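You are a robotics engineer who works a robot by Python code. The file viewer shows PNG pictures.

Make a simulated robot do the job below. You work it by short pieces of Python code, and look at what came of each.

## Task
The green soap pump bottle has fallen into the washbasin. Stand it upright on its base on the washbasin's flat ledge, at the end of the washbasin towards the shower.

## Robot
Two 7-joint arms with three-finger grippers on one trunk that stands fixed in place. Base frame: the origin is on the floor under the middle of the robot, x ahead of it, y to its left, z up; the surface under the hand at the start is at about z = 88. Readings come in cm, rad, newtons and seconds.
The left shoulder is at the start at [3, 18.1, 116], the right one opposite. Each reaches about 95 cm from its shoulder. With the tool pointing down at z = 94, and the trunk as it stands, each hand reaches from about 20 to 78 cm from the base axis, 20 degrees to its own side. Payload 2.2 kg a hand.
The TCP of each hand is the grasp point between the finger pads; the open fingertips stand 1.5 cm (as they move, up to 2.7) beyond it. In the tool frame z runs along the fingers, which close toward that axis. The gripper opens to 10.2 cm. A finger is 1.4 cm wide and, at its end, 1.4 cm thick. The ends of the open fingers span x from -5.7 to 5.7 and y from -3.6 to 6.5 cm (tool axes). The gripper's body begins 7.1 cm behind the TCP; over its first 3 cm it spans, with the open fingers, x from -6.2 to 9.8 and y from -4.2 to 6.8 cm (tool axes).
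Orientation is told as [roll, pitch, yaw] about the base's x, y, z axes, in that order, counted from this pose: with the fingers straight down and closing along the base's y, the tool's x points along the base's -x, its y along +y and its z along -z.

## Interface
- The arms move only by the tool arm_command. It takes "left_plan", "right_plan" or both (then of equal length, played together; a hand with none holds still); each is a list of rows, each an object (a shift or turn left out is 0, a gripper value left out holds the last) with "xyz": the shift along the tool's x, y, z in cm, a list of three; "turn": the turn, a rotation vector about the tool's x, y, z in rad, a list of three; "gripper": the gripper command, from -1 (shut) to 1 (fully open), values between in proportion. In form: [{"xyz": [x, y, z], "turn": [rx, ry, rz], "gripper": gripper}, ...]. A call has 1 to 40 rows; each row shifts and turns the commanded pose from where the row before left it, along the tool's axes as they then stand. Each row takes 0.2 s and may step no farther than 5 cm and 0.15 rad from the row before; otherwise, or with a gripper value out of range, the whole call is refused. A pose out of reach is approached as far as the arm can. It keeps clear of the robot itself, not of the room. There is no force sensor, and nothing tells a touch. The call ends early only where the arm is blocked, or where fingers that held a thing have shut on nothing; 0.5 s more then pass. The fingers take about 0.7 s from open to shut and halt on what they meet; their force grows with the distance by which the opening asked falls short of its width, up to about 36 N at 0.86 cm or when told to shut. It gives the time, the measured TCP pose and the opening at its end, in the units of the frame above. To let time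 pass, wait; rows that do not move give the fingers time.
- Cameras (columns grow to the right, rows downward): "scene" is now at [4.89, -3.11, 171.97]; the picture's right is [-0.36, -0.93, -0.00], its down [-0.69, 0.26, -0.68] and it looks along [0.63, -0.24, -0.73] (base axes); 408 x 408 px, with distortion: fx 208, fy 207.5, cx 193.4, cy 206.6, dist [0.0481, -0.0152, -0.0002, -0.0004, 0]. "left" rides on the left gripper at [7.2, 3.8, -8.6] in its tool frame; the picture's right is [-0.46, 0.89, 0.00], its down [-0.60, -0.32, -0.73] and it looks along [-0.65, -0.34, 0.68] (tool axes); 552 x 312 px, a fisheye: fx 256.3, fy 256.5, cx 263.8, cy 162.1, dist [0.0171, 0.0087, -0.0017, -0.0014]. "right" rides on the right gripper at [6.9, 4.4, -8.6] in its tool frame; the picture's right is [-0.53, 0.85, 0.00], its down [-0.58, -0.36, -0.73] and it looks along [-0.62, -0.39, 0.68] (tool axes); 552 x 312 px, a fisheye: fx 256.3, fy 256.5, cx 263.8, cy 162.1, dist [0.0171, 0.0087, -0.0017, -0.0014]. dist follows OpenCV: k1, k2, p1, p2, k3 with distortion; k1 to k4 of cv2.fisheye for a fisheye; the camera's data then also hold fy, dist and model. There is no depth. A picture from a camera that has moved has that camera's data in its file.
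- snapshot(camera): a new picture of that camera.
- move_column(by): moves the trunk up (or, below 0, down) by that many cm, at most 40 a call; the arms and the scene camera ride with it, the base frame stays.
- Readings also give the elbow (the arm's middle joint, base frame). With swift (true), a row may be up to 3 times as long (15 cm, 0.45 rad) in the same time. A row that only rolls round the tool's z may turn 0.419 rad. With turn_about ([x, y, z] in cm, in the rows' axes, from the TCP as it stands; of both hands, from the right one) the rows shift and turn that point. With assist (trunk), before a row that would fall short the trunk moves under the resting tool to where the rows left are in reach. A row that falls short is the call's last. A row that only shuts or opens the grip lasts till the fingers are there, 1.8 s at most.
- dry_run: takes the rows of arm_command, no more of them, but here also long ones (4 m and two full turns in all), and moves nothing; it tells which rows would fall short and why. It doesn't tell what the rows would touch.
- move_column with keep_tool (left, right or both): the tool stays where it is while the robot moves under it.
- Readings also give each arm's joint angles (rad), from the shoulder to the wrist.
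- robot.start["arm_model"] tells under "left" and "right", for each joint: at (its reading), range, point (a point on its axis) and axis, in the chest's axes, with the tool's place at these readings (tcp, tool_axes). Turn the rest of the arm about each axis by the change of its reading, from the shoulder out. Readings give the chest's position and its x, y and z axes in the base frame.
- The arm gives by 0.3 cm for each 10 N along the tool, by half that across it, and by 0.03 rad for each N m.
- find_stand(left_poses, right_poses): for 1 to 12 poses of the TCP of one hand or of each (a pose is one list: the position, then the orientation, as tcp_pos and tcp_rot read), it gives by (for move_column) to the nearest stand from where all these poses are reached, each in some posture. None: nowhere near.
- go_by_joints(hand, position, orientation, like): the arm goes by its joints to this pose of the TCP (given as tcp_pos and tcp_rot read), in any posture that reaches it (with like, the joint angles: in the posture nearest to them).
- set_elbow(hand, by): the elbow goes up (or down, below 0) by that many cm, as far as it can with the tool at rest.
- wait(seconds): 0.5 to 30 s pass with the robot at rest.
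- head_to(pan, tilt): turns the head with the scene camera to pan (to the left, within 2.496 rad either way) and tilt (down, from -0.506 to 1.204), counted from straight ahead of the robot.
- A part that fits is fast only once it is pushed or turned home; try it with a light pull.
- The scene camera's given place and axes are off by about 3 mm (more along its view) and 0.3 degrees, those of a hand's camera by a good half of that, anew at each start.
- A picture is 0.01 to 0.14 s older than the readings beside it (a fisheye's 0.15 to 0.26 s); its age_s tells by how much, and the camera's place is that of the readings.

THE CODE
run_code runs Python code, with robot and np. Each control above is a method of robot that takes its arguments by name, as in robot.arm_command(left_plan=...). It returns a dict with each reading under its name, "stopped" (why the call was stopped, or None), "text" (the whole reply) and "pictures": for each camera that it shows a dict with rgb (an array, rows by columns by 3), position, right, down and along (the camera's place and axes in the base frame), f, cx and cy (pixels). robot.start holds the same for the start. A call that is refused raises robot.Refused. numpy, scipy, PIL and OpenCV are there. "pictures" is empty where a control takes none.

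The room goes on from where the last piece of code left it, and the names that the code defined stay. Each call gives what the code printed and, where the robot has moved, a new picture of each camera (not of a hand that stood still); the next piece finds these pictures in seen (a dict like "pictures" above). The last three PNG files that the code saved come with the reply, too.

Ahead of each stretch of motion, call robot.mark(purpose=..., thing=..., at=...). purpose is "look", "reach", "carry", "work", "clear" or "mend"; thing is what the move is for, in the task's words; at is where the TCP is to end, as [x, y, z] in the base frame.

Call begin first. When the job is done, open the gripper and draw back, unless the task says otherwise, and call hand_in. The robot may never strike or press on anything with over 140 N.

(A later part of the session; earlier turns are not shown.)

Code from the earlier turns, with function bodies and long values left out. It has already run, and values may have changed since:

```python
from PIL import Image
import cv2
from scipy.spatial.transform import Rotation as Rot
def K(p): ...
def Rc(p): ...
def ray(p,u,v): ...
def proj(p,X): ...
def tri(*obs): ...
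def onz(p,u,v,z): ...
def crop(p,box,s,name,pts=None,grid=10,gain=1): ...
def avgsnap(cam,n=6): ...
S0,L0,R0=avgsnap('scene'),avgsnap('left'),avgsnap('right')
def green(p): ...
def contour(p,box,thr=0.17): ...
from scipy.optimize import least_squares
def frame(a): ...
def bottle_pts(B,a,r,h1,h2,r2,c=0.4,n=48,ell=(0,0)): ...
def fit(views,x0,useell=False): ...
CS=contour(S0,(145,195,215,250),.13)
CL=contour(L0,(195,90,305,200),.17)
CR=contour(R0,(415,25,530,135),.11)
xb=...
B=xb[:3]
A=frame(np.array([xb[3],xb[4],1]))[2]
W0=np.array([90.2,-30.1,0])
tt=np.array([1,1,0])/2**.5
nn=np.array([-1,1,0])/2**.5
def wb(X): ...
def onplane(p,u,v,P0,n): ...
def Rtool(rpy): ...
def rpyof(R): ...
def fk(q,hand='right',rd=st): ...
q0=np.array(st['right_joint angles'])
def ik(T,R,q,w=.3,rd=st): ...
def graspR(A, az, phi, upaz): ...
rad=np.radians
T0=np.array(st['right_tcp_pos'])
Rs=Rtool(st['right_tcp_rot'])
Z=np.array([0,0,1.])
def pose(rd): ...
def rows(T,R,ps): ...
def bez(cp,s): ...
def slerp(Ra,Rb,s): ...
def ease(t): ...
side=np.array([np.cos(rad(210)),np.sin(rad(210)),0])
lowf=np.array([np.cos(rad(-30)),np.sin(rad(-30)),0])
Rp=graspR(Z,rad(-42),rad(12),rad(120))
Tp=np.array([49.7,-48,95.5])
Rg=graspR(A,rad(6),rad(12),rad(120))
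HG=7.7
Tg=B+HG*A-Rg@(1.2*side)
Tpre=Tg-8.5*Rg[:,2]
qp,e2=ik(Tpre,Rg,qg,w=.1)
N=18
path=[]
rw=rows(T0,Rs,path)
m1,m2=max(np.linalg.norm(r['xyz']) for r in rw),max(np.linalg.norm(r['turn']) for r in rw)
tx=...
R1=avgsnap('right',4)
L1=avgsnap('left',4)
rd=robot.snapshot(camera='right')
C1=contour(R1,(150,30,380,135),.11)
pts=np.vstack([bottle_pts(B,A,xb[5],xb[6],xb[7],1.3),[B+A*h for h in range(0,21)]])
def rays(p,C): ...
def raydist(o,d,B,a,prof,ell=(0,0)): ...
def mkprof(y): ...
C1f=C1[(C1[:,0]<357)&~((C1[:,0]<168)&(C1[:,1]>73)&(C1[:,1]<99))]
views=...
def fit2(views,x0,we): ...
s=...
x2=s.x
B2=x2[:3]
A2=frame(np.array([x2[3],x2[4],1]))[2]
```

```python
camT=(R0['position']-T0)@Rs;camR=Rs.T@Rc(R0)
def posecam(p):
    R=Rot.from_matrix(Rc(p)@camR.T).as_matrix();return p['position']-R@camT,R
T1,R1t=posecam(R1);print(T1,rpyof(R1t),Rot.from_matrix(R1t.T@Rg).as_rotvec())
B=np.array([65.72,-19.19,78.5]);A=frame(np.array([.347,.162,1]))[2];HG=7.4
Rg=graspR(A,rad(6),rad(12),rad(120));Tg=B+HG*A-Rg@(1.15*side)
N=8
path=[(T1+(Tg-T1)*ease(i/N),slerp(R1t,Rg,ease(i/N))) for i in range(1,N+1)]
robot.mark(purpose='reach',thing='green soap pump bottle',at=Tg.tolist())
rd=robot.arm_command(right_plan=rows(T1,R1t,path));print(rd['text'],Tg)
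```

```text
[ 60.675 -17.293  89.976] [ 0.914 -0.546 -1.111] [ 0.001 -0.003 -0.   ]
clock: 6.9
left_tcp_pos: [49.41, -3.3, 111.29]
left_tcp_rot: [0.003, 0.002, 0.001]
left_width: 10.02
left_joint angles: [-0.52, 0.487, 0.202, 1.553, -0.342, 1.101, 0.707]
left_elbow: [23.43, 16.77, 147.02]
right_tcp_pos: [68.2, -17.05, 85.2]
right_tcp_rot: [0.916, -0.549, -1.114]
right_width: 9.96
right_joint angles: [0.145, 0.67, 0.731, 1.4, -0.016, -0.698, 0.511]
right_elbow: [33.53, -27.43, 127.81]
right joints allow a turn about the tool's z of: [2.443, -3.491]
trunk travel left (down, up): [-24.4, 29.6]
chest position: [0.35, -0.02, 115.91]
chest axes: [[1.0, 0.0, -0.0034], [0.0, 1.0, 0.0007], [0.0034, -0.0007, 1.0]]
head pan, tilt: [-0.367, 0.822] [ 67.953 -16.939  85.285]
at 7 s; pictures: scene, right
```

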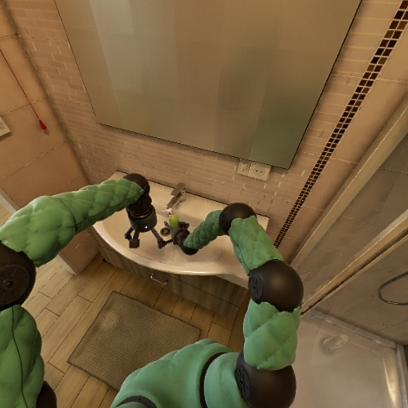

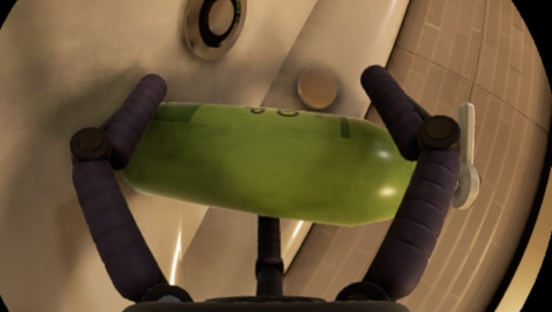

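```python
prof=mkprof(x2[5:10])
def model_pts(B,A,n=40):
    e1,e2,a=frame(A);t=np.linspace(0,2*np.pi,n,endpoint=False)
    return np.vstack([B+h*a+r*(np.outer(np.cos(t),e1)+np.outer(np.sin(t),e2)) for h,r in prof+[(4,2.59),(8,2.61)]]+[[B+a*h for h in range(20)]])
R2=seen['right'];T2,R2t=posecam(R2)
c=(B+HG*A-T2)@R2t;print(T2,c,c@side)
crop(R2,(80,60,500,260),4,'a.png',proj(R2,model_pts(B,A)),grid=20,gain=1.4)
if abs(c@side-1.1)<.35:
    robot.mark(purpose='reach',thing='green soap pump bottle',at=T2.tolist())
    rd=robot.arm_command(right_plan=[{'gripper':-1}]);print(rd['text'])
```

```text
[ 68.203 -17.026  85.371] [-0.788 -0.672 -0.164] 1.0183738911113172
clock: 8.2
left_tcp_pos: [49.41, -3.29, 111.29]
left_tcp_rot: [0.003, 0.002, 0.001]
left_width: 10.02
left_joint angles: [-0.52, 0.487, 0.202, 1.552, -0.342, 1.101, 0.707]
left_elbow: [23.43, 16.77, 147.02]
right_tcp_pos: [68.17, -16.99, 85.29]
right_tcp_rot: [0.911, -0.546, -1.111]
right_width: 7.17
right_joint angles: [0.145, 0.668, 0.731, 1.401, -0.01, -0.693, 0.51]
right_elbow: [33.45, -26.83, 127.8]
right joints allow a turn about the tool's z of: [2.443, -3.491]
trunk travel left (down, up): [-24.4, 29.6]
chest position: [0.32, -0.01, 115.91]
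chest axes: [[1.0, 0.0, -0.0032], [0.0, 1.0, 0.0007], [0.0032, -0.0007, 1.0]]
head pan, tilt: [-0.367, 0.822]
at 8 s; pictures: scene, right, a.png
```

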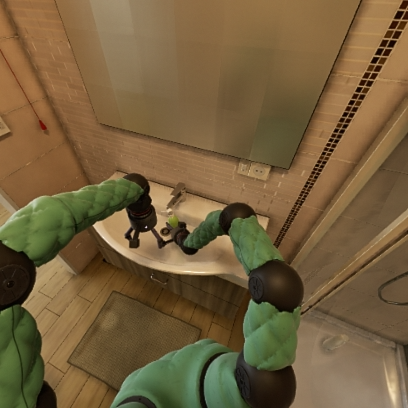

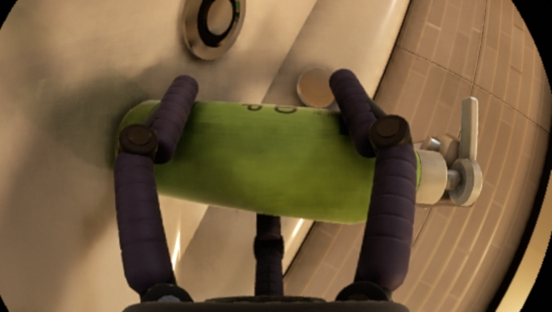

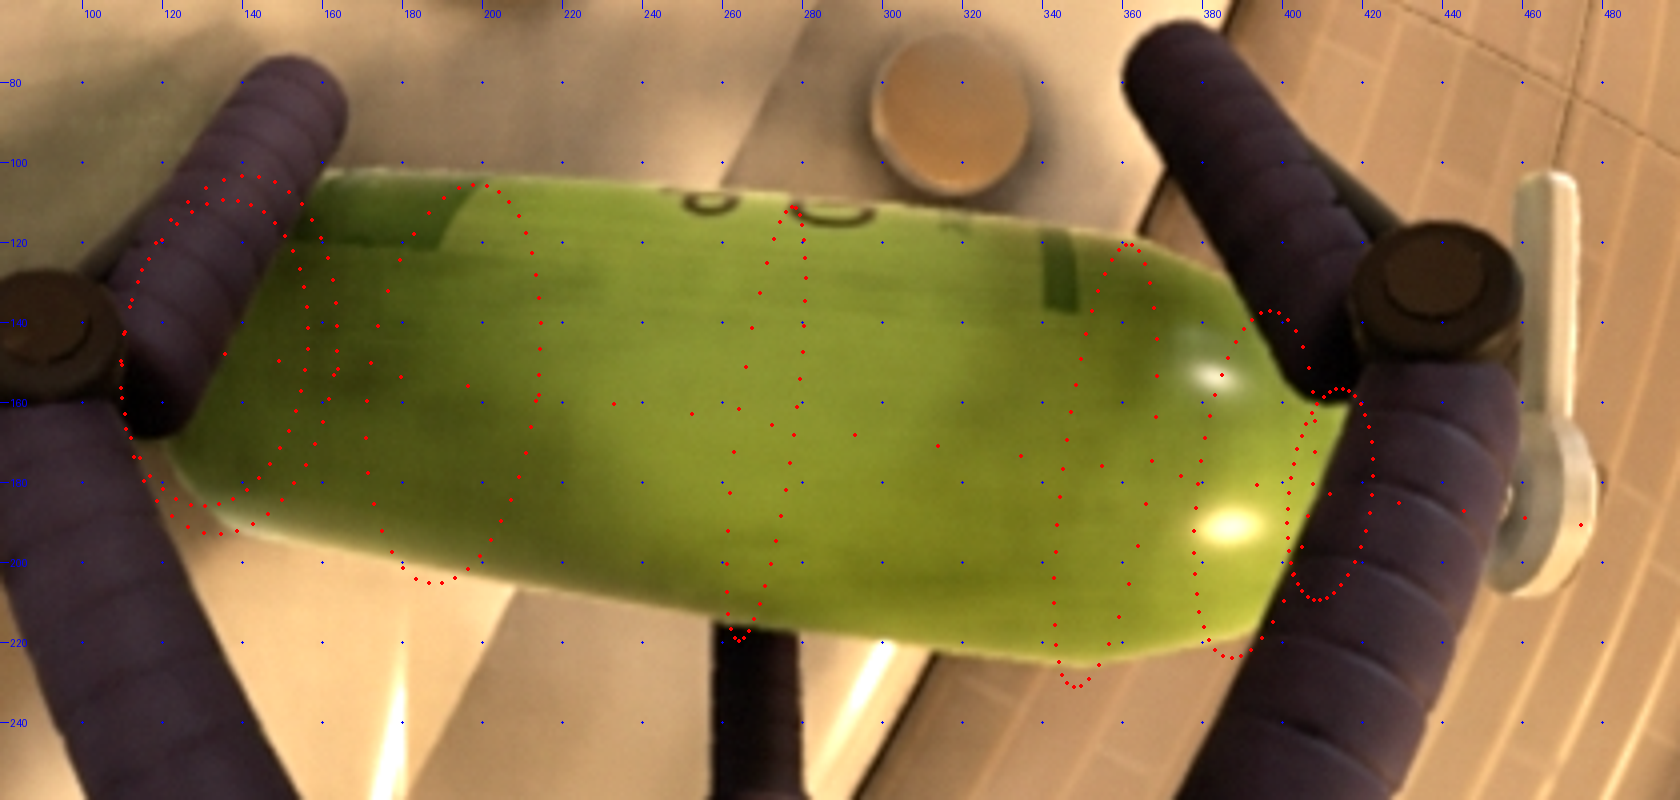

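```python
def inhand(p,name=None,show=True):
    box=(100,85,425,235)
    g=green(p)[box[1]:box[3],box[0]:box[2]]
    G=cv2.resize(g,None,fx=4,fy=4,interpolation=cv2.INTER_CUBIC)
    cs,_=cv2.findContours((G>.08).astype(np.uint8),cv2.RETR_EXTERNAL,cv2.CHAIN_APPROX_NONE)
    C=np.vstack([c[:,0] for c in cs if cv2.contourArea(c)>300]).astype(float);C=(C+.5)/4-.5+np.array(box[:2])
    u,v=C.T
    m=((v<116)&(u>200)&(u<335))|((v>190)&(u>166)&(u<365))|((v<120)&(u<156)&(v<119-(u-124)*.45)) 
    return C[m][::8]
R3=avgsnap('right',4);T3,R3t=posecam(R3);C3=inhand(R3)
crop(R3,(80,60,500,260),4,'a.png',np.vstack([C3,proj(R3,model_pts(B,A))]),grid=20,gain=1.5)
crop(R3,(95,85,195,205),8,'b.png',grid=10,gain=2)
L3=avgsnap('left',4);crop(L3,(170,50,330,230),6,'c.png',proj(L3,model_pts(B,A))+[.37,.75],grid=20)
print((B-T3)@R3t,A@R3t)
```

```text
[ 2.7   -6.89   1.525] [-0.492  0.847 -0.204]
at 8 s; pictures: a.png, b.png, c.png
```

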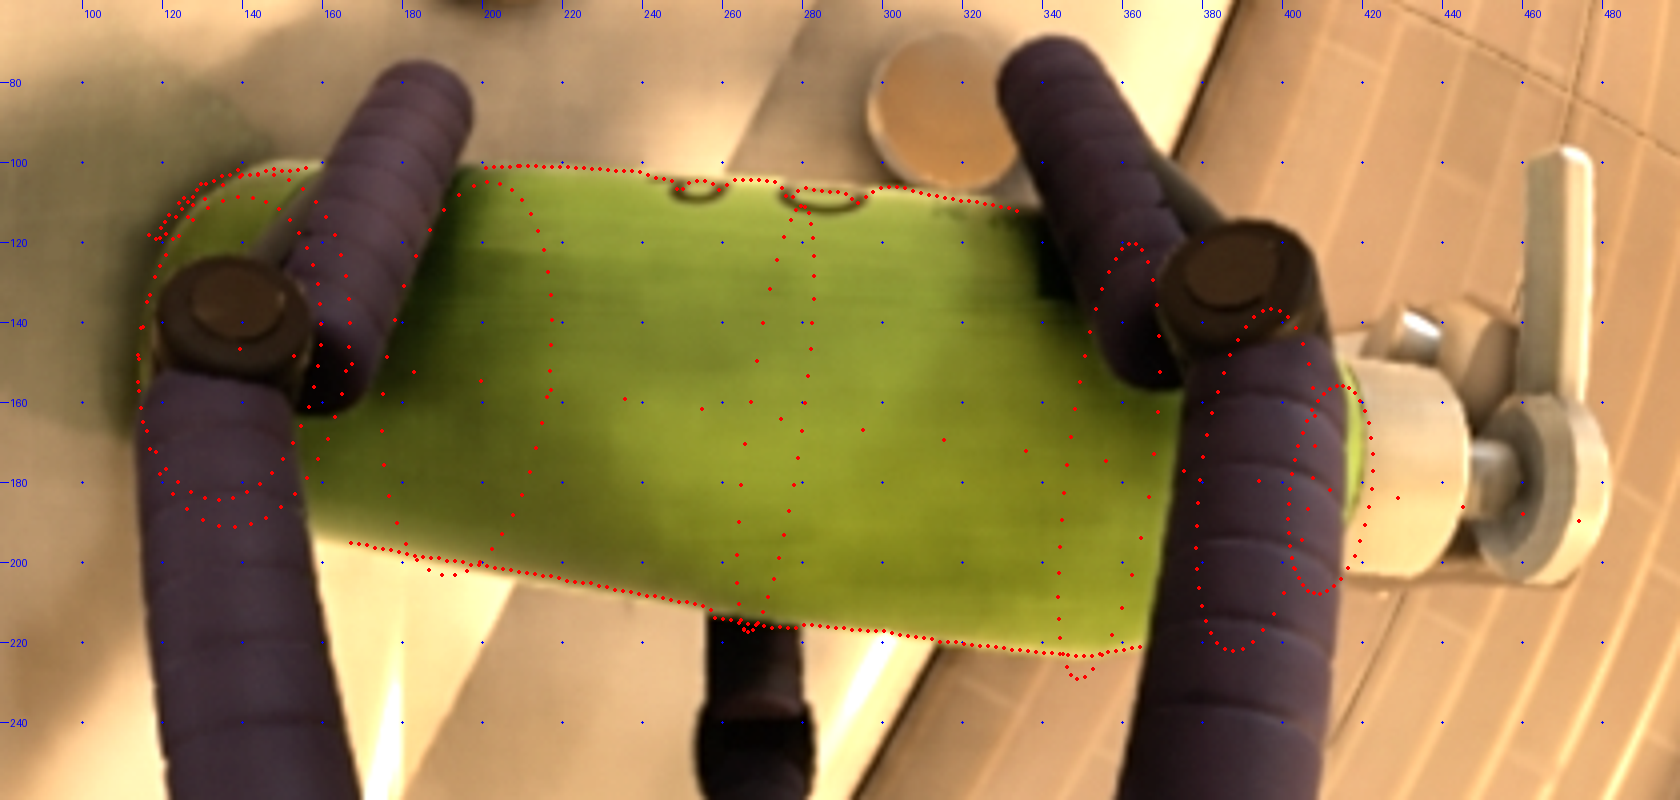

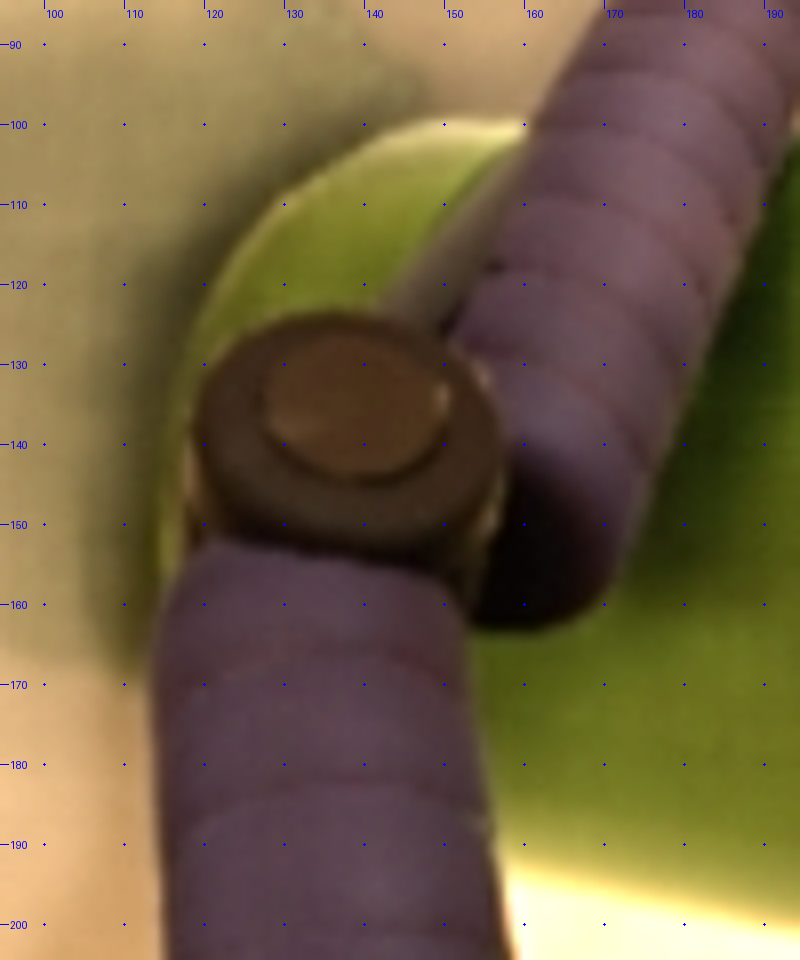

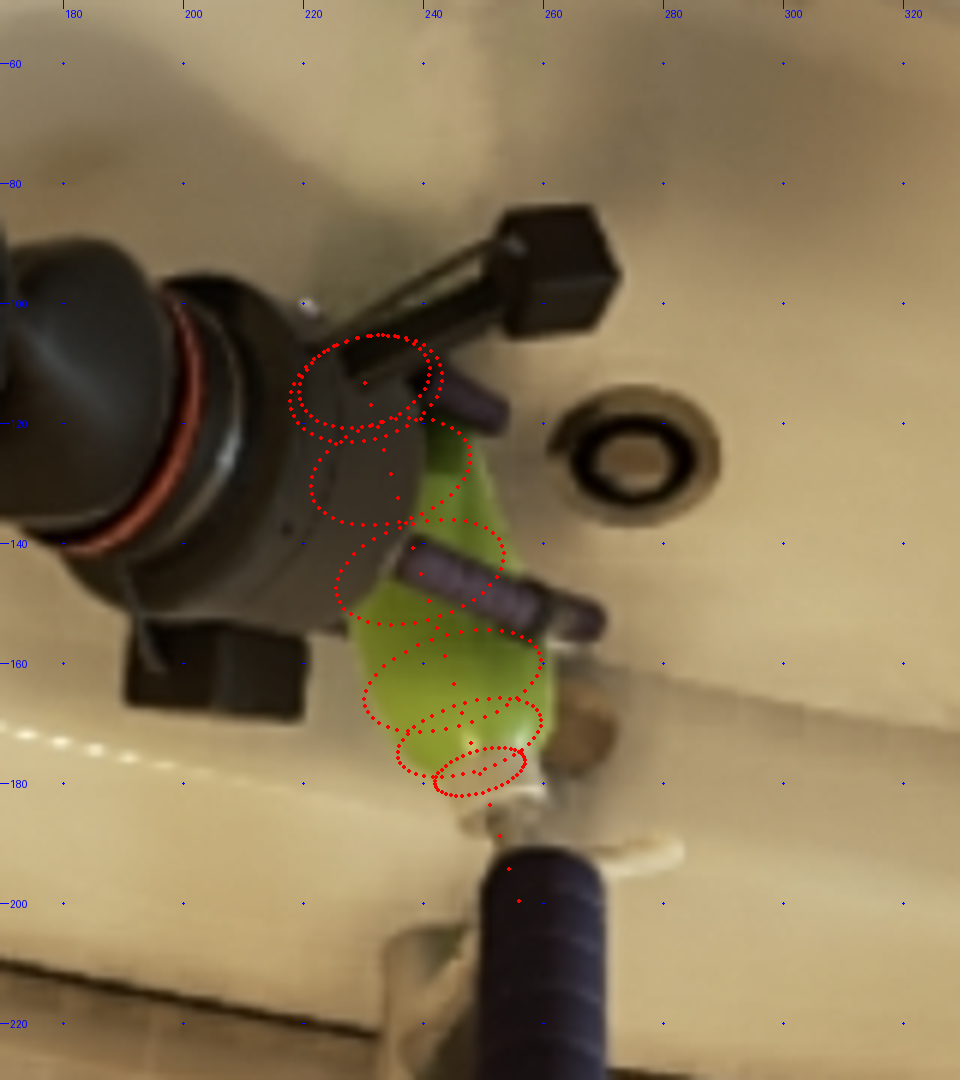

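```python
keep=C3[(C3[:,0]>160)&~((C3[:,1]<120)&(C3[:,0]>240)&(C3[:,0]<298))][::2]
basepts=np.array([(114.2,150),(115,138),(117,129),(121,119.5),(127,111),(134,105),(141,101),(149,99.3),(156,99.2),(159,193.3)])
Cin=np.vstack([keep,basepts])
def fit_inhand(p,Cin,b0,a0,axpts):
    T,R=posecam(p);d=rays(p,Cin)@R;da=rays(p,axpts)@R
    def res(x):
        a=np.array([x[3],1,x[4]]);a/=np.linalg.norm(a)
        n=np.cross(x[:3]-camT,a);n/=np.linalg.norm(n)
        return np.r_[raydist(camT,d,x[:3],a,prof)*p['f']*.7,da@n*p['f'],(a@side)/.006]
    s=least_squares(res,np.r_[b0,a0[0]/a0[1],a0[2]/a0[1]],loss='soft_l1');a=np.array([s.x[3],1,s.x[4]]);return s.x[:3],a/np.linalg.norm(a),s.cost
bt,at,c=fit_inhand(R3,Cin,(B-T3)@R3t,A@R3t,[(466,181.5),(428,176.5)]);print(bt,at,c,at@side,np.degrees(np.arcsin(at[2])),T3+R3t@bt)
def upright(R,at):
    a=R@at;v=np.cross(a,Z);return Rot.from_rotvec(v/np.linalg.norm(v)*np.arcsin(np.linalg.norm(v))).as_matrix()@R
G=W0-41*tt+15*nn+88*Z
Rp=upright(graspR(Z,rad(-40),rad(12),rad(120)),at);Tp=G-Rp@bt
B3=T3+R3t@bt;Rmid=upright(R3t,at)
N=24;path=[];q=np.array(rd['right_joint angles'])
noz=(np.array([74.6,-13,94.2])-T3)@R3t
yaw=Rot.from_matrix(Rp@Rmid.T).as_rotvec()
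for i in range(1,N+1):
    s=ease(i/N)
    Bs=bez([B3,B3+[-3,0,9],B3+[-6,-3,19],G+[3,5,8],G+[0,0,2.5]],s)
    R=Rot.from_rotvec(yaw*ease((s-.15)/.85)).as_matrix()@slerp(R3t,Rmid,ease(s/.7))
    T=Bs-R@bt;path.append((T,R));q,e=ik(T,R,q);p,_=fk(q)
    print('base',wb(Bs),'head',wb(Bs+18.5*R@at),'noz',wb(T+R@noz),'cam',(T+R@camT).round(1),'wrist',wb(p[5]),'elb',wb(p[3]),q[4:].round(2))
rw=rows(T3,R3t,path);print(G,Tp,max(np.linalg.norm(r['xyz']) for r in rw),max(np.linalg.norm(r['turn']) for r in rw))
print(robot.dry_run(right_plan=rows(T3,R3t,path+[(Tp,Rp),(Tp-10*Rp[:,2]+[0,0,3],Rp)]))['text'])
```

```text
[ 2.813 -6.74   1.596] [-0.488  0.85  -0.196] 11.544277010754465 -0.0020633892400712507 -11.323039946968006 [ 65.793 -19.003  78.505]
base [-9.5 25.1 78.7] head [-3.1 22.9 95.9] noz [ 1.  23.2 94.4] cam [59.6 -9.5 89.4] wrist [-21.3  37.7  97.5] elb [-38.1  42.2 127.6] [-0.01 -0.68  0.51]
base [-9.6 25.3 79.2] head [-3.2 23.  96.4] noz [ 0.9 23.3 94.9] cam [59.4 -9.5 89.9] wrist [-21.4  37.8  98. ] elb [-38.3  42.4 128.1] [-0.01 -0.68  0.51]
base [-9.8 25.4 80.1] head [-3.5 23.2 97.3] noz [ 0.6 23.5 95.8] cam [59.1 -9.5 90.8] wrist [-21.7  38.   98.8] elb [-38.6  42.6 128.9] [-0.01 -0.69  0.51]
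base [-10.1  25.7  81.2] head [-3.9 23.4 98.5] noz [ 0.2 23.7 97. ] cam [58.7 -9.6 91.9] wrist [-22.2  38.2  99.8] elb [-39.1  42.8 129.9] [-0.01 -0.69  0.52]
base [-10.6  25.9  82.5] head [-4.6 23.7 99.9] noz [-0.5 24.  98.5] cam [58.1 -9.9 93.2] wrist [-22.9  38.5 101. ] elb [-39.8  43.1 131. ] [-0.02 -0.7   0.53]
base [-11.2  26.   84.1] head [ -5.6  24.  101.6] noz [ -1.5  24.3 100.3] cam [ 57.3 -10.3  94.7] wrist [-23.9  38.8 102.2] elb [-40.8  43.4 132.2] [-0.05 -0.72  0.55]
base [-12.1  26.1  85.8] head [ -7.   24.2 103.5] noz [ -2.8  24.4 102.2] cam [ 56.5 -11.   96.3] wrist [-25.1  39.2 103.3] elb [-41.9  43.8 133.4] [-0.07 -0.75  0.58]
base [-13.2  26.   87.5] head [ -8.8  24.2 105.3] noz [ -4.6  24.3 104.3] cam [ 55.6 -11.8  97.9] wrist [-26.5  39.7 104.4] elb [-43.1  44.3 134.6] [-0.07 -0.79  0.6 ]
base [-14.6  25.7  89.1] head [-11.   24.1 107.2] noz [ -6.8  24.  106.3] cam [ 54.8 -12.9  99.5] wrist [-27.9  40.3 105.2] elb [-44.3  44.8 135.6] [-0.06 -0.85  0.62]
base [-16.4  25.2  90.6] head [-13.7  23.8 108.9] noz [ -9.4  23.4 108.2] cam [ 54.  -14.2 100.8] wrist [-29.4  41.  105.9] elb [-45.4  45.3 136.5] [-0.04 -0.92  0.64]
base [-18.4  24.5  92. ] head [-16.6  23.4 110.3] noz [-12.3  22.6 109.8] cam [ 53.3 -15.7 102. ] wrist [-30.9  41.6 106.3] elb [-46.5  45.7 137.1] [-0.   -1.    0.65]
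base [-20.8  23.6  93. ] head [-19.7  22.8 111.5] noz [-15.5  21.7 111.1] cam [ 52.8 -17.6 102.8] wrist [-32.2  42.1 106.4] elb [-47.5  46.  137.4] [ 0.04 -1.08  0.66]
base [-23.4  22.6  93.8] head [-22.8  22.1 112.2] noz [-18.7  20.6 112. ] cam [ 52.3 -19.7 103.4] wrist [-33.4  42.3 106.5] elb [-48.3  46.2 137.6] [ 0.09 -1.15  0.67]
base [-26.1  21.4  94.2] head [-25.9  21.2 112.7] noz [-21.9  19.3 112.6] cam [ 52.  -22.  103.7] wrist [-34.5  42.1 106.4] elb [-49.1  46.2 137.7] [ 0.13 -1.2   0.68]
base [-28.8  20.2  94.3] head [-28.8  20.2 112.8] noz [-25.   18.  112.8] cam [ 51.8 -24.4 103.8] wrist [-35.6  41.7 106.2] elb [-49.8  46.1 137.6] [ 0.18 -1.23  0.68]
base [-31.4  19.   94.2] head [-31.4  19.  112.7] noz [-27.8  16.5 112.6] cam [ 51.7 -26.8 103.6] wrist [-36.5  40.9 106.1] elb [-50.5  45.9 137.5] [ 0.21 -1.25  0.68]
base [-33.8  17.9  93.8] head [-33.8  17.9 112.3] noz [-30.3  15.2 112.2] cam [ 51.5 -29.1 103.2] wrist [-37.6  40.1 105.7] elb [-51.1  45.6 137.3] [ 0.23 -1.26  0.69]
base [-35.8  17.   93.2] head [-35.8  17.  111.7] noz [-32.5  14.1 111.7] cam [ 51.3 -31.1 102.7] wrist [-38.6  39.4 105.2] elb [-51.7  45.2 136.8] [ 0.24 -1.27  0.69]
base [-37.6  16.2  92.6] head [-37.6  16.2 111.1] noz [-34.3  13.3 111.1] cam [ 51.  -32.8 102.1] wrist [-39.5  38.7 104.5] elb [-52.2  44.8 136.4] [ 0.24 -1.27  0.7 ]
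base [-38.9  15.7  92. ] head [-38.9  15.7 110.5] noz [-35.8  12.7 110.4] cam [ 50.7 -34.1 101.4] wrist [-40.4  38.2 103.9] elb [-52.6  44.4 135.9] [ 0.22 -1.28  0.71]
base [-39.9  15.3  91.4] head [-39.9  15.3 109.9] noz [-36.8  12.3 109.9] cam [ 50.4 -35.1 100.9] wrist [-41.1  37.9 103.3] elb [-53.   44.  135.4] [ 0.21 -1.28  0.72]
base [-40.5  15.1  90.9] head [-40.5  15.1 109.4] noz [-37.4  12.  109.4] cam [ 50.2 -35.7 100.4] wrist [-41.6  37.7 102.8] elb [-53.2  43.8 135. ] [ 0.19 -1.29  0.72]
base [-40.9  15.   90.6] head [-40.9  15.  109.1] noz [-37.8  11.9 109.1] cam [ 50.  -36.  100.1] wrist [-41.9  37.6 102.5] elb [-53.4  43.6 134.8] [ 0.18 -1.29  0.73]
base [-41.   15.   90.5] head [-41.  15. 109.] noz [-37.9  11.9 109. ] cam [ 49.9 -36.1 100. ] wrist [-42.1  37.5 102.4] elb [-53.5  43.6 134.7] [ 0.18 -1.29  0.73]
[ 50.602 -48.485  88.   ] [ 51.083 -47.689  95.418] 3.042436158538155 0.09704352434178568
every row is in reach
at 8 s; pictures: scene
```

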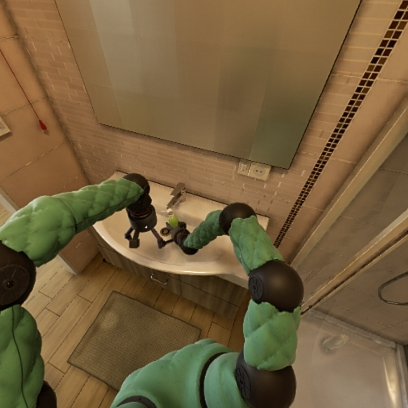

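```python
N=22;path=[]
for i in range(1,N+1):
    s=ease(i/N)
    Bs=bez([B3,B3+[-5.5,.7,9],B3+[-7,-4,19],G+[2,4,8],G+[0,0,2.2]],s)
    R=Rot.from_rotvec(yaw*ease((s-.15)/.85)).as_matrix()@slerp(R3t,Rmid,ease(s/.7))
    path.append((Bs-R@bt,R))
robot.mark(purpose='carry',thing='green soap pump bottle',at=Tp.tolist())
rd=robot.arm_command(right_plan=rows(T3,R3t,path));print(rd['text'],path[-1][0],rpyof(Rp))
```

```text
clock: 13.0
left_tcp_pos: [49.42, -3.34, 111.28]
left_tcp_rot: [0.003, 0.002, 0.001]
left_width: 10.02
left_joint angles: [-0.518, 0.487, 0.202, 1.552, -0.342, 1.101, 0.705]
left_elbow: [23.18, 16.79, 146.52]
right_tcp_pos: [50.99, -47.72, 97.41]
right_tcp_rot: [1.344, -0.513, -2.158]
right_width: 7.17
right_joint angles: [0.552, 0.171, 0.909, 1.744, 0.176, -1.293, 0.728]
right_elbow: [21.38, -37.0, 134.54]
right joints allow a turn about the tool's z of: [2.269, -3.665]
trunk travel left (down, up): [-24.4, 29.6]
chest position: [0.37, -0.16, 115.94]
chest axes: [[1.0, 0.0, -0.003], [0.0, 1.0, 0.0016], [0.003, -0.0016, 1.0]]
head pan, tilt: [-0.367, 0.822] [ 51.083 -47.689  97.618] [ 1.344 -0.51  -2.156]
at 13 s; pictures: scene, right
```

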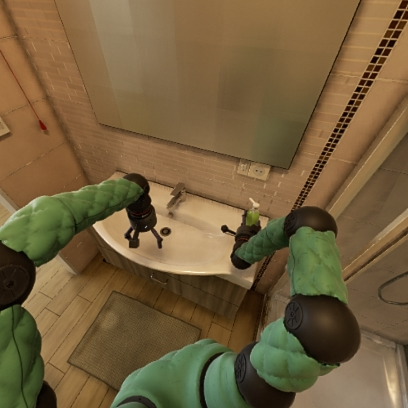

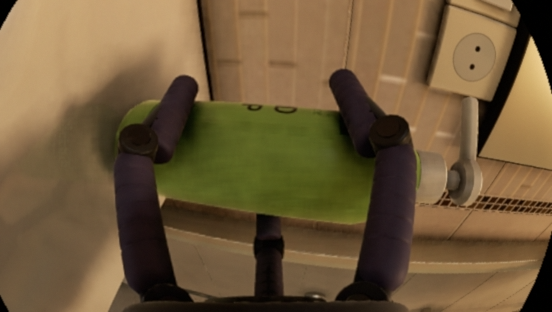

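```python
R4=avgsnap('right',4);T4,R4t=posecam(R4);L4=avgsnap('left',4)
print(T4,'base',T4+R4t@bt,wb(T4+R4t@bt),'axis',R4t@at)
back=[W0+l*tt+0.6*nn+88*Z for l in np.arange(-49.2,-20,1)];sd=[W0-49.3*tt+d*nn+88*Z for d in np.arange(0.6,25,1)]
t=np.linspace(0,2*np.pi,50);ring=(T4+R4t@bt)*[1,1,0]+88*Z+2.5*np.c_[np.cos(t),np.sin(t),0*t]
crop(R4,(40,0,300,312),4,'a.png',proj(R4,np.vstack([back,sd,ring])),grid=20,gain=1.5)
Image.fromarray(np.clip(np.abs(R4['rgb'].astype(int)-R3['rgb'])*3,0,255).astype(np.uint8)).resize((1104,624)).save('b.png')
crop(L4,(0,30,160,260),5,'c.png',proj(L4,model_pts(T4+R4t@bt,R4t@at)),grid=20)
print([tuple(wb(onz(R0,u,v,88))) for u,v in [(213,131),(270,141),(340,151.5),(410,165.5)]])
```

```text
[ 50.975 -47.715  97.458] base [ 50.503 -48.525  90.041] [-41.1  15.   90. ] axis [-0.001  0.002  1.   ]
[(np.float64(-49.1), np.float64(0.6), np.float64(88.0)), (np.float64(-38.8), np.float64(0.4), np.float64(88.0)), (np.float64(-25.2), np.float64(0.9), np.float64(88.0)), (np.float64(-7.2), np.float64(0.8), np.float64(88.0))]
at 13 s; pictures: a.png, b.png, c.png
```

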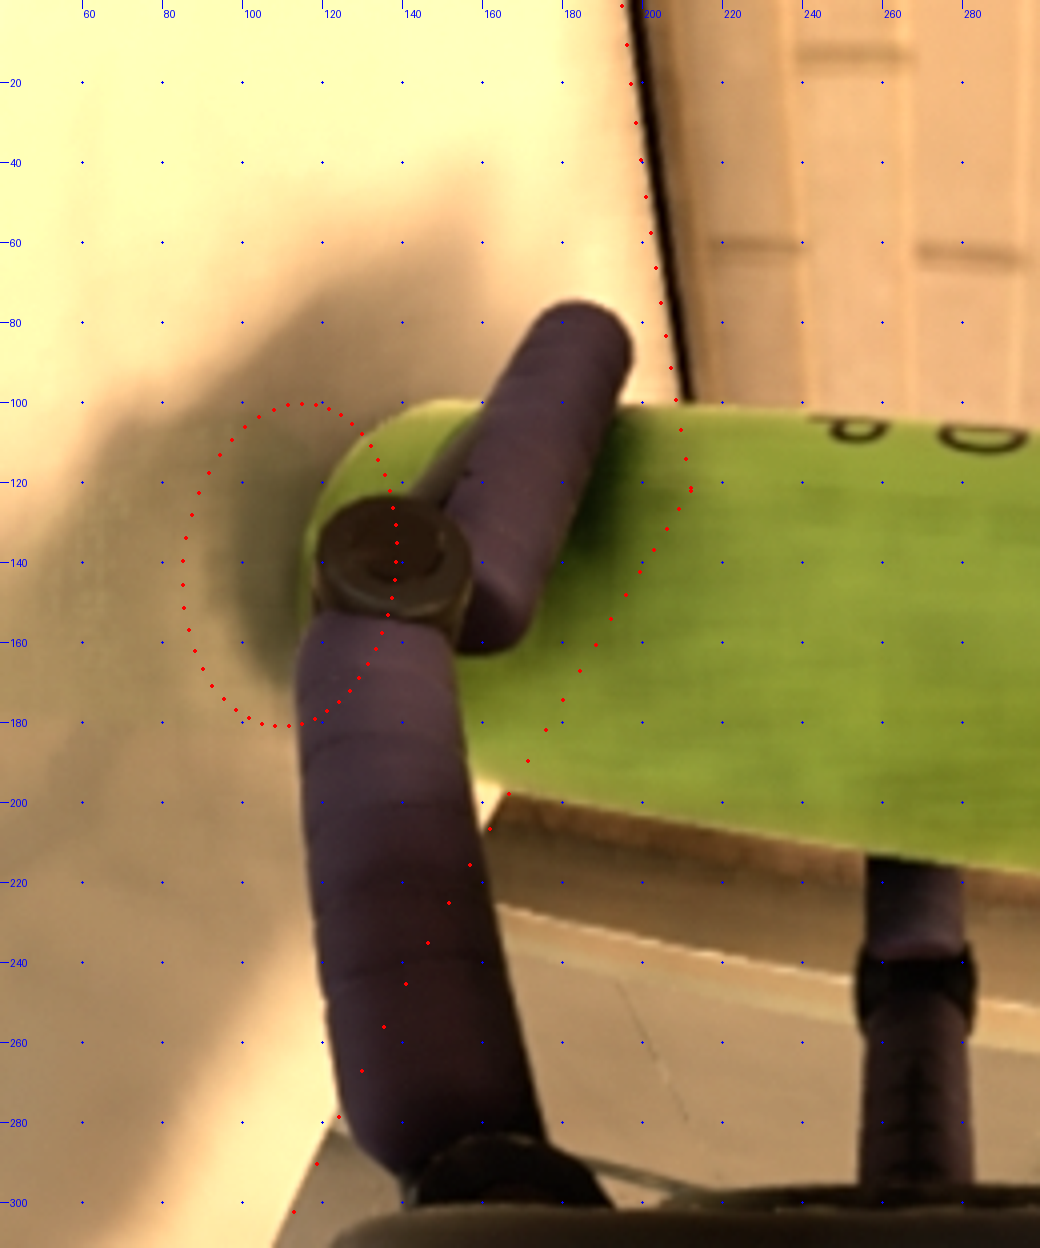

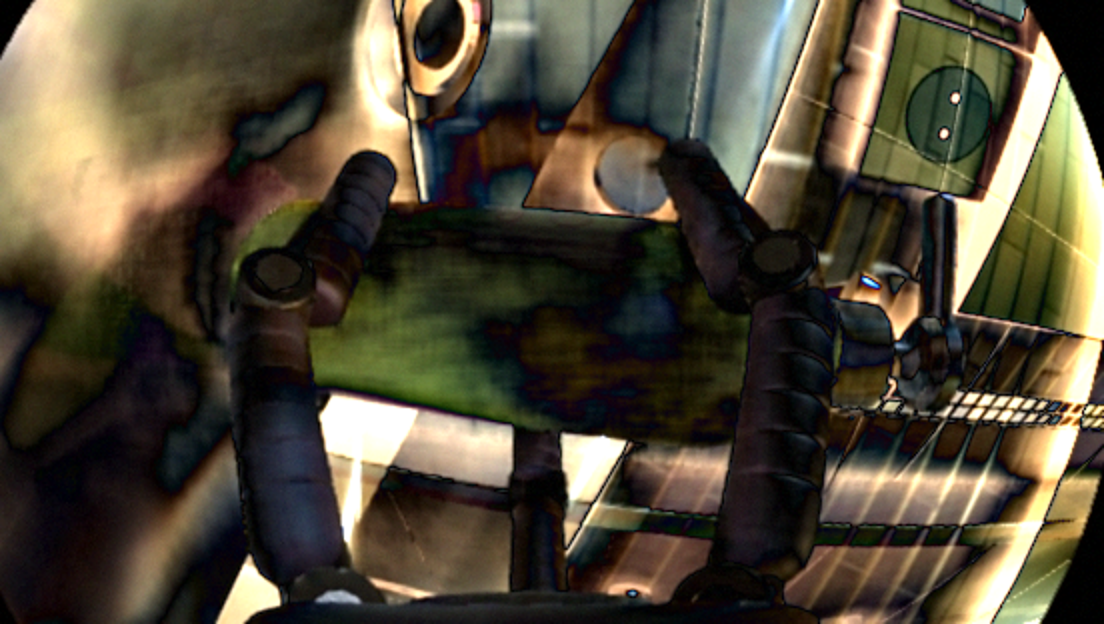

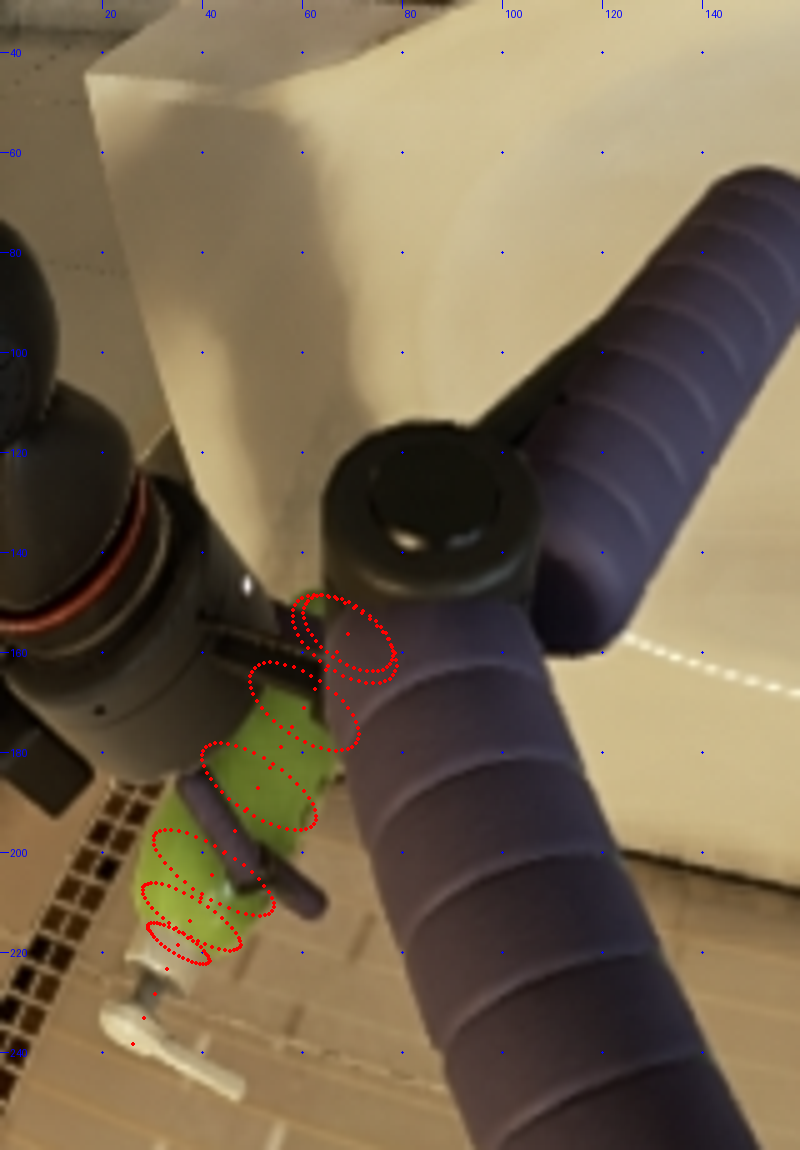

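```python
N=5
path=[(T4-Z*2.2*ease(i/N),R4t) for i in range(1,N+1)]
robot.mark(purpose='carry',thing='green soap pump bottle',at=path[-1][0].tolist())
rd=robot.arm_command(right_plan=rows(T4,R4t,path));print(rd['text'])
R5=avgsnap('right',4);T5,R5t=posecam(R5);print(T5,T5+R5t@bt,R5t@at)
crop(R5,(80,80,200,210),7,'a.png',grid=10,gain=1.8);crop(R4,(80,80,200,210),7,'b.png',grid=10,gain=1.8)
```

```text
clock: 14.2
left_tcp_pos: [49.36, -3.27, 111.32]
left_tcp_rot: [0.003, 0.002, 0.001]
left_width: 10.02
left_joint angles: [-0.518, 0.489, 0.202, 1.552, -0.342, 1.101, 0.705]
left_elbow: [23.18, 16.79, 146.52]
right_tcp_pos: [51.02, -47.82, 95.71]
right_tcp_rot: [1.348, -0.511, -2.16]
right_width: 7.17
right_joint angles: [0.569, 0.223, 0.923, 1.7, 0.157, -1.319, 0.74]
right_elbow: [22.26, -37.24, 132.75]
right joints allow a turn about the tool's z of: [2.269, -3.665]
trunk travel left (down, up): [-24.4, 29.6]
chest position: [0.25, -0.07, 115.86]
chest axes: [[1.0, 0.0, -0.0023], [0.0, 1.0, 0.0008], [0.0023, -0.0008, 1.0]]
head pan, tilt: [-0.367, 0.822]
[ 50.97  -47.727  95.836] [ 50.539 -48.545  88.417] [-0.007  0.003  1.   ]
at 14 s; pictures: scene, right, a.png, b.png
```

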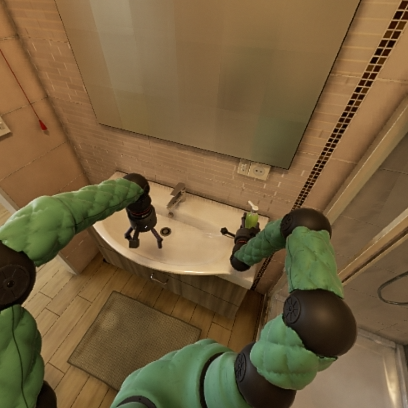

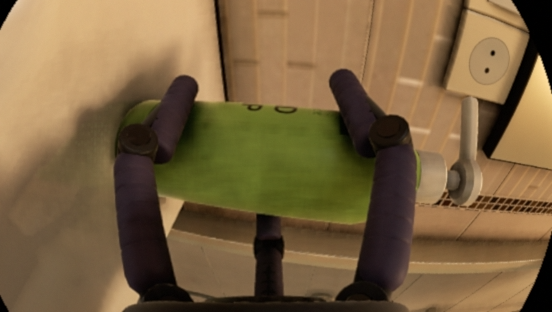

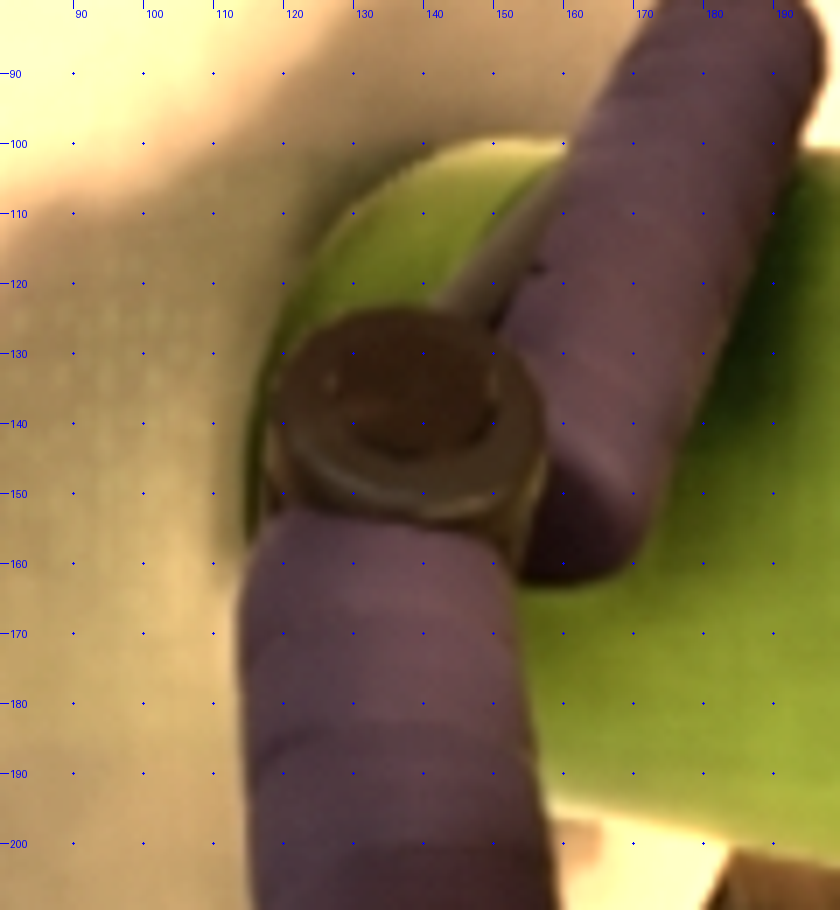

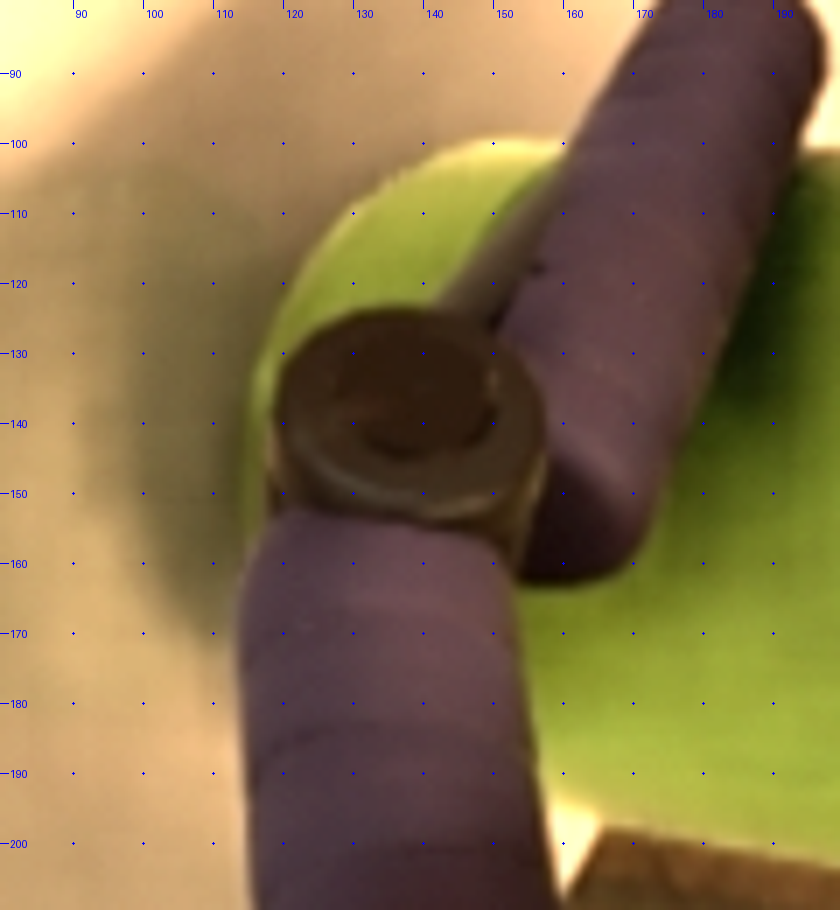

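```python
Tc=path[-1][0];zb=-R4t[:,2]
N=12
Tend=Tc+10*zb+[0,1,7]
back=[(bez([Tc,Tc+6*zb+[0,0,.5]-.3*R4t@side,Tc+10*zb+[0,0,1.5],Tend],ease(i/N)),R4t) for i in range(1,N+1)]
q=np.array(rd['right_joint angles'])
for T,R in back[1::2]:
    q,e=ik(T,R,q);print(wb(fk(q)[0][2:]).tolist(),round(e,2))
print(robot.dry_run(right_plan=rows(Tc,R4t,back))['text'])
robot.mark(purpose='clear',thing='green soap pump bottle',at=Tend.tolist())
rd=robot.arm_command(right_plan=[{'gripper':1}]);print(rd['text'])
```

```text
[[-56.7, 61.9, 132.4], [-53.1, 43.1, 132.8], [-49.2, 39.2, 122.5], [-42.2, 38.9, 100.1], [-41.6, 32.0, 98.7], [-40.2, 16.6, 95.6]] 0.0
[[-57.0, 63.0, 132.9], [-53.3, 44.3, 134.0], [-49.3, 40.9, 123.5], [-42.4, 41.8, 101.1], [-41.8, 34.9, 99.7], [-40.4, 19.4, 96.6]] 0.0
[[-57.4, 64.4, 133.3], [-53.5, 45.8, 135.7], [-49.4, 43.0, 125.2], [-42.6, 44.8, 102.7], [-42.0, 38.0, 101.4], [-40.6, 22.5, 98.3]] 0.0
[[-57.9, 65.8, 133.6], [-53.9, 47.7, 137.9], [-49.5, 45.0, 127.4], [-42.6, 46.9, 105.1], [-42.0, 40.1, 103.7], [-40.7, 24.6, 100.6]] 0.0
[[-58.3, 67.1, 133.8], [-54.4, 49.5, 140.1], [-49.8, 46.5, 129.8], [-42.4, 47.9, 107.5], [-41.8, 41.0, 106.1], [-40.5, 25.6, 103.0]] 0.0
[[-58.6, 67.6, 133.8], [-54.7, 50.4, 141.1], [-49.9, 47.2, 130.9], [-42.3, 48.1, 108.6], [-41.7, 41.2, 107.3], [-40.3, 25.8, 104.2]] 0.0
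every row is in reach
clock: 15.2
left_tcp_pos: [49.4, -3.32, 111.3]
left_tcp_rot: [0.003, 0.002, 0.001]
left_width: 10.02
left_joint angles: [-0.518, 0.489, 0.202, 1.552, -0.342, 1.101, 0.705]
left_elbow: [23.18, 16.79, 146.52]
right_tcp_pos: [51.0, -47.72, 95.37]
right_tcp_rot: [1.346, -0.511, -2.16]
right_width: 10.0
right_joint angles: [0.571, 0.23, 0.929, 1.696, 0.154, -1.325, 0.742]
right_elbow: [22.38, -37.66, 132.69]
right joints allow a turn about the tool's z of: [2.269, -3.665]
trunk travel left (down, up): [-24.4, 29.6]
chest position: [0.29, -0.11, 115.84]
chest axes: [[1.0, 0.0, -0.0027], [0.0, 1.0, 0.0012], [0.0027, -0.0012, 1.0]]
head pan, tilt: [-0.367, 0.822]
at 15 s; pictures: scene, right
```

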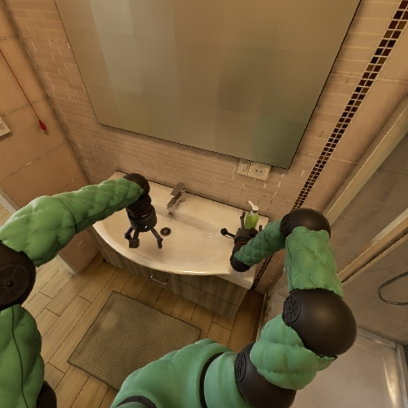

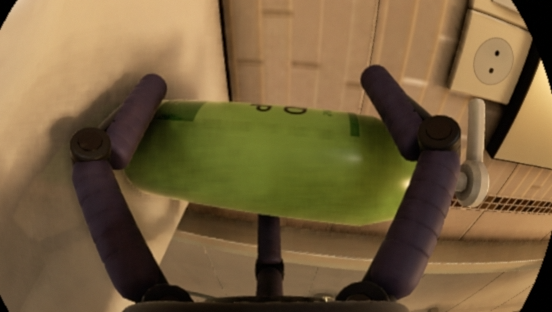

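```python
robot.mark(purpose='clear',thing='green soap pump bottle',at=Tend.tolist())
rd=robot.arm_command(right_plan=rows(Tc,R4t,back));print(rd['text'])
R6=avgsnap('right',3);S6=avgsnap('scene',3)
Bf=np.array([50.54,-48.54,88.35])
crop(R6,(60,0,480,200),3,'a.png',proj(R6,model_pts(Bf,Z)),grid=0,gain=1.3)
crop(S6,(145,165,295,300),7,'b.png',grid=0);crop(S0,(145,165,295,300),7,'c.png',grid=0)
```

```text
clock: 18.2
left_tcp_pos: [49.42, -3.33, 111.28]
left_tcp_rot: [0.003, 0.002, 0.001]
left_width: 10.02
left_joint angles: [-0.518, 0.49, 0.202, 1.55, -0.342, 1.103, 0.705]
left_elbow: [23.94, 17.0, 147.0]
right_tcp_pos: [43.68, -40.52, 104.22]
right_tcp_rot: [1.346, -0.509, -2.159]
right_width: 10.0
right_joint angles: [0.394, -0.138, 0.941, 2.107, 0.332, -1.388, 0.71]
right_elbow: [15.38, -32.94, 141.3]
right joints allow a turn about the tool's z of: [2.269, -3.665]
trunk travel left (down, up): [-24.4, 29.6]
chest position: [0.27, -0.1, 115.84]
chest axes: [[1.0, 0.0, -0.0025], [0.0, 1.0, 0.0011], [0.0025, -0.0011, 1.0]]
head pan, tilt: [-0.367, 0.822]
at 18 s; pictures: scene, right, a.png, b.png, c.png
```

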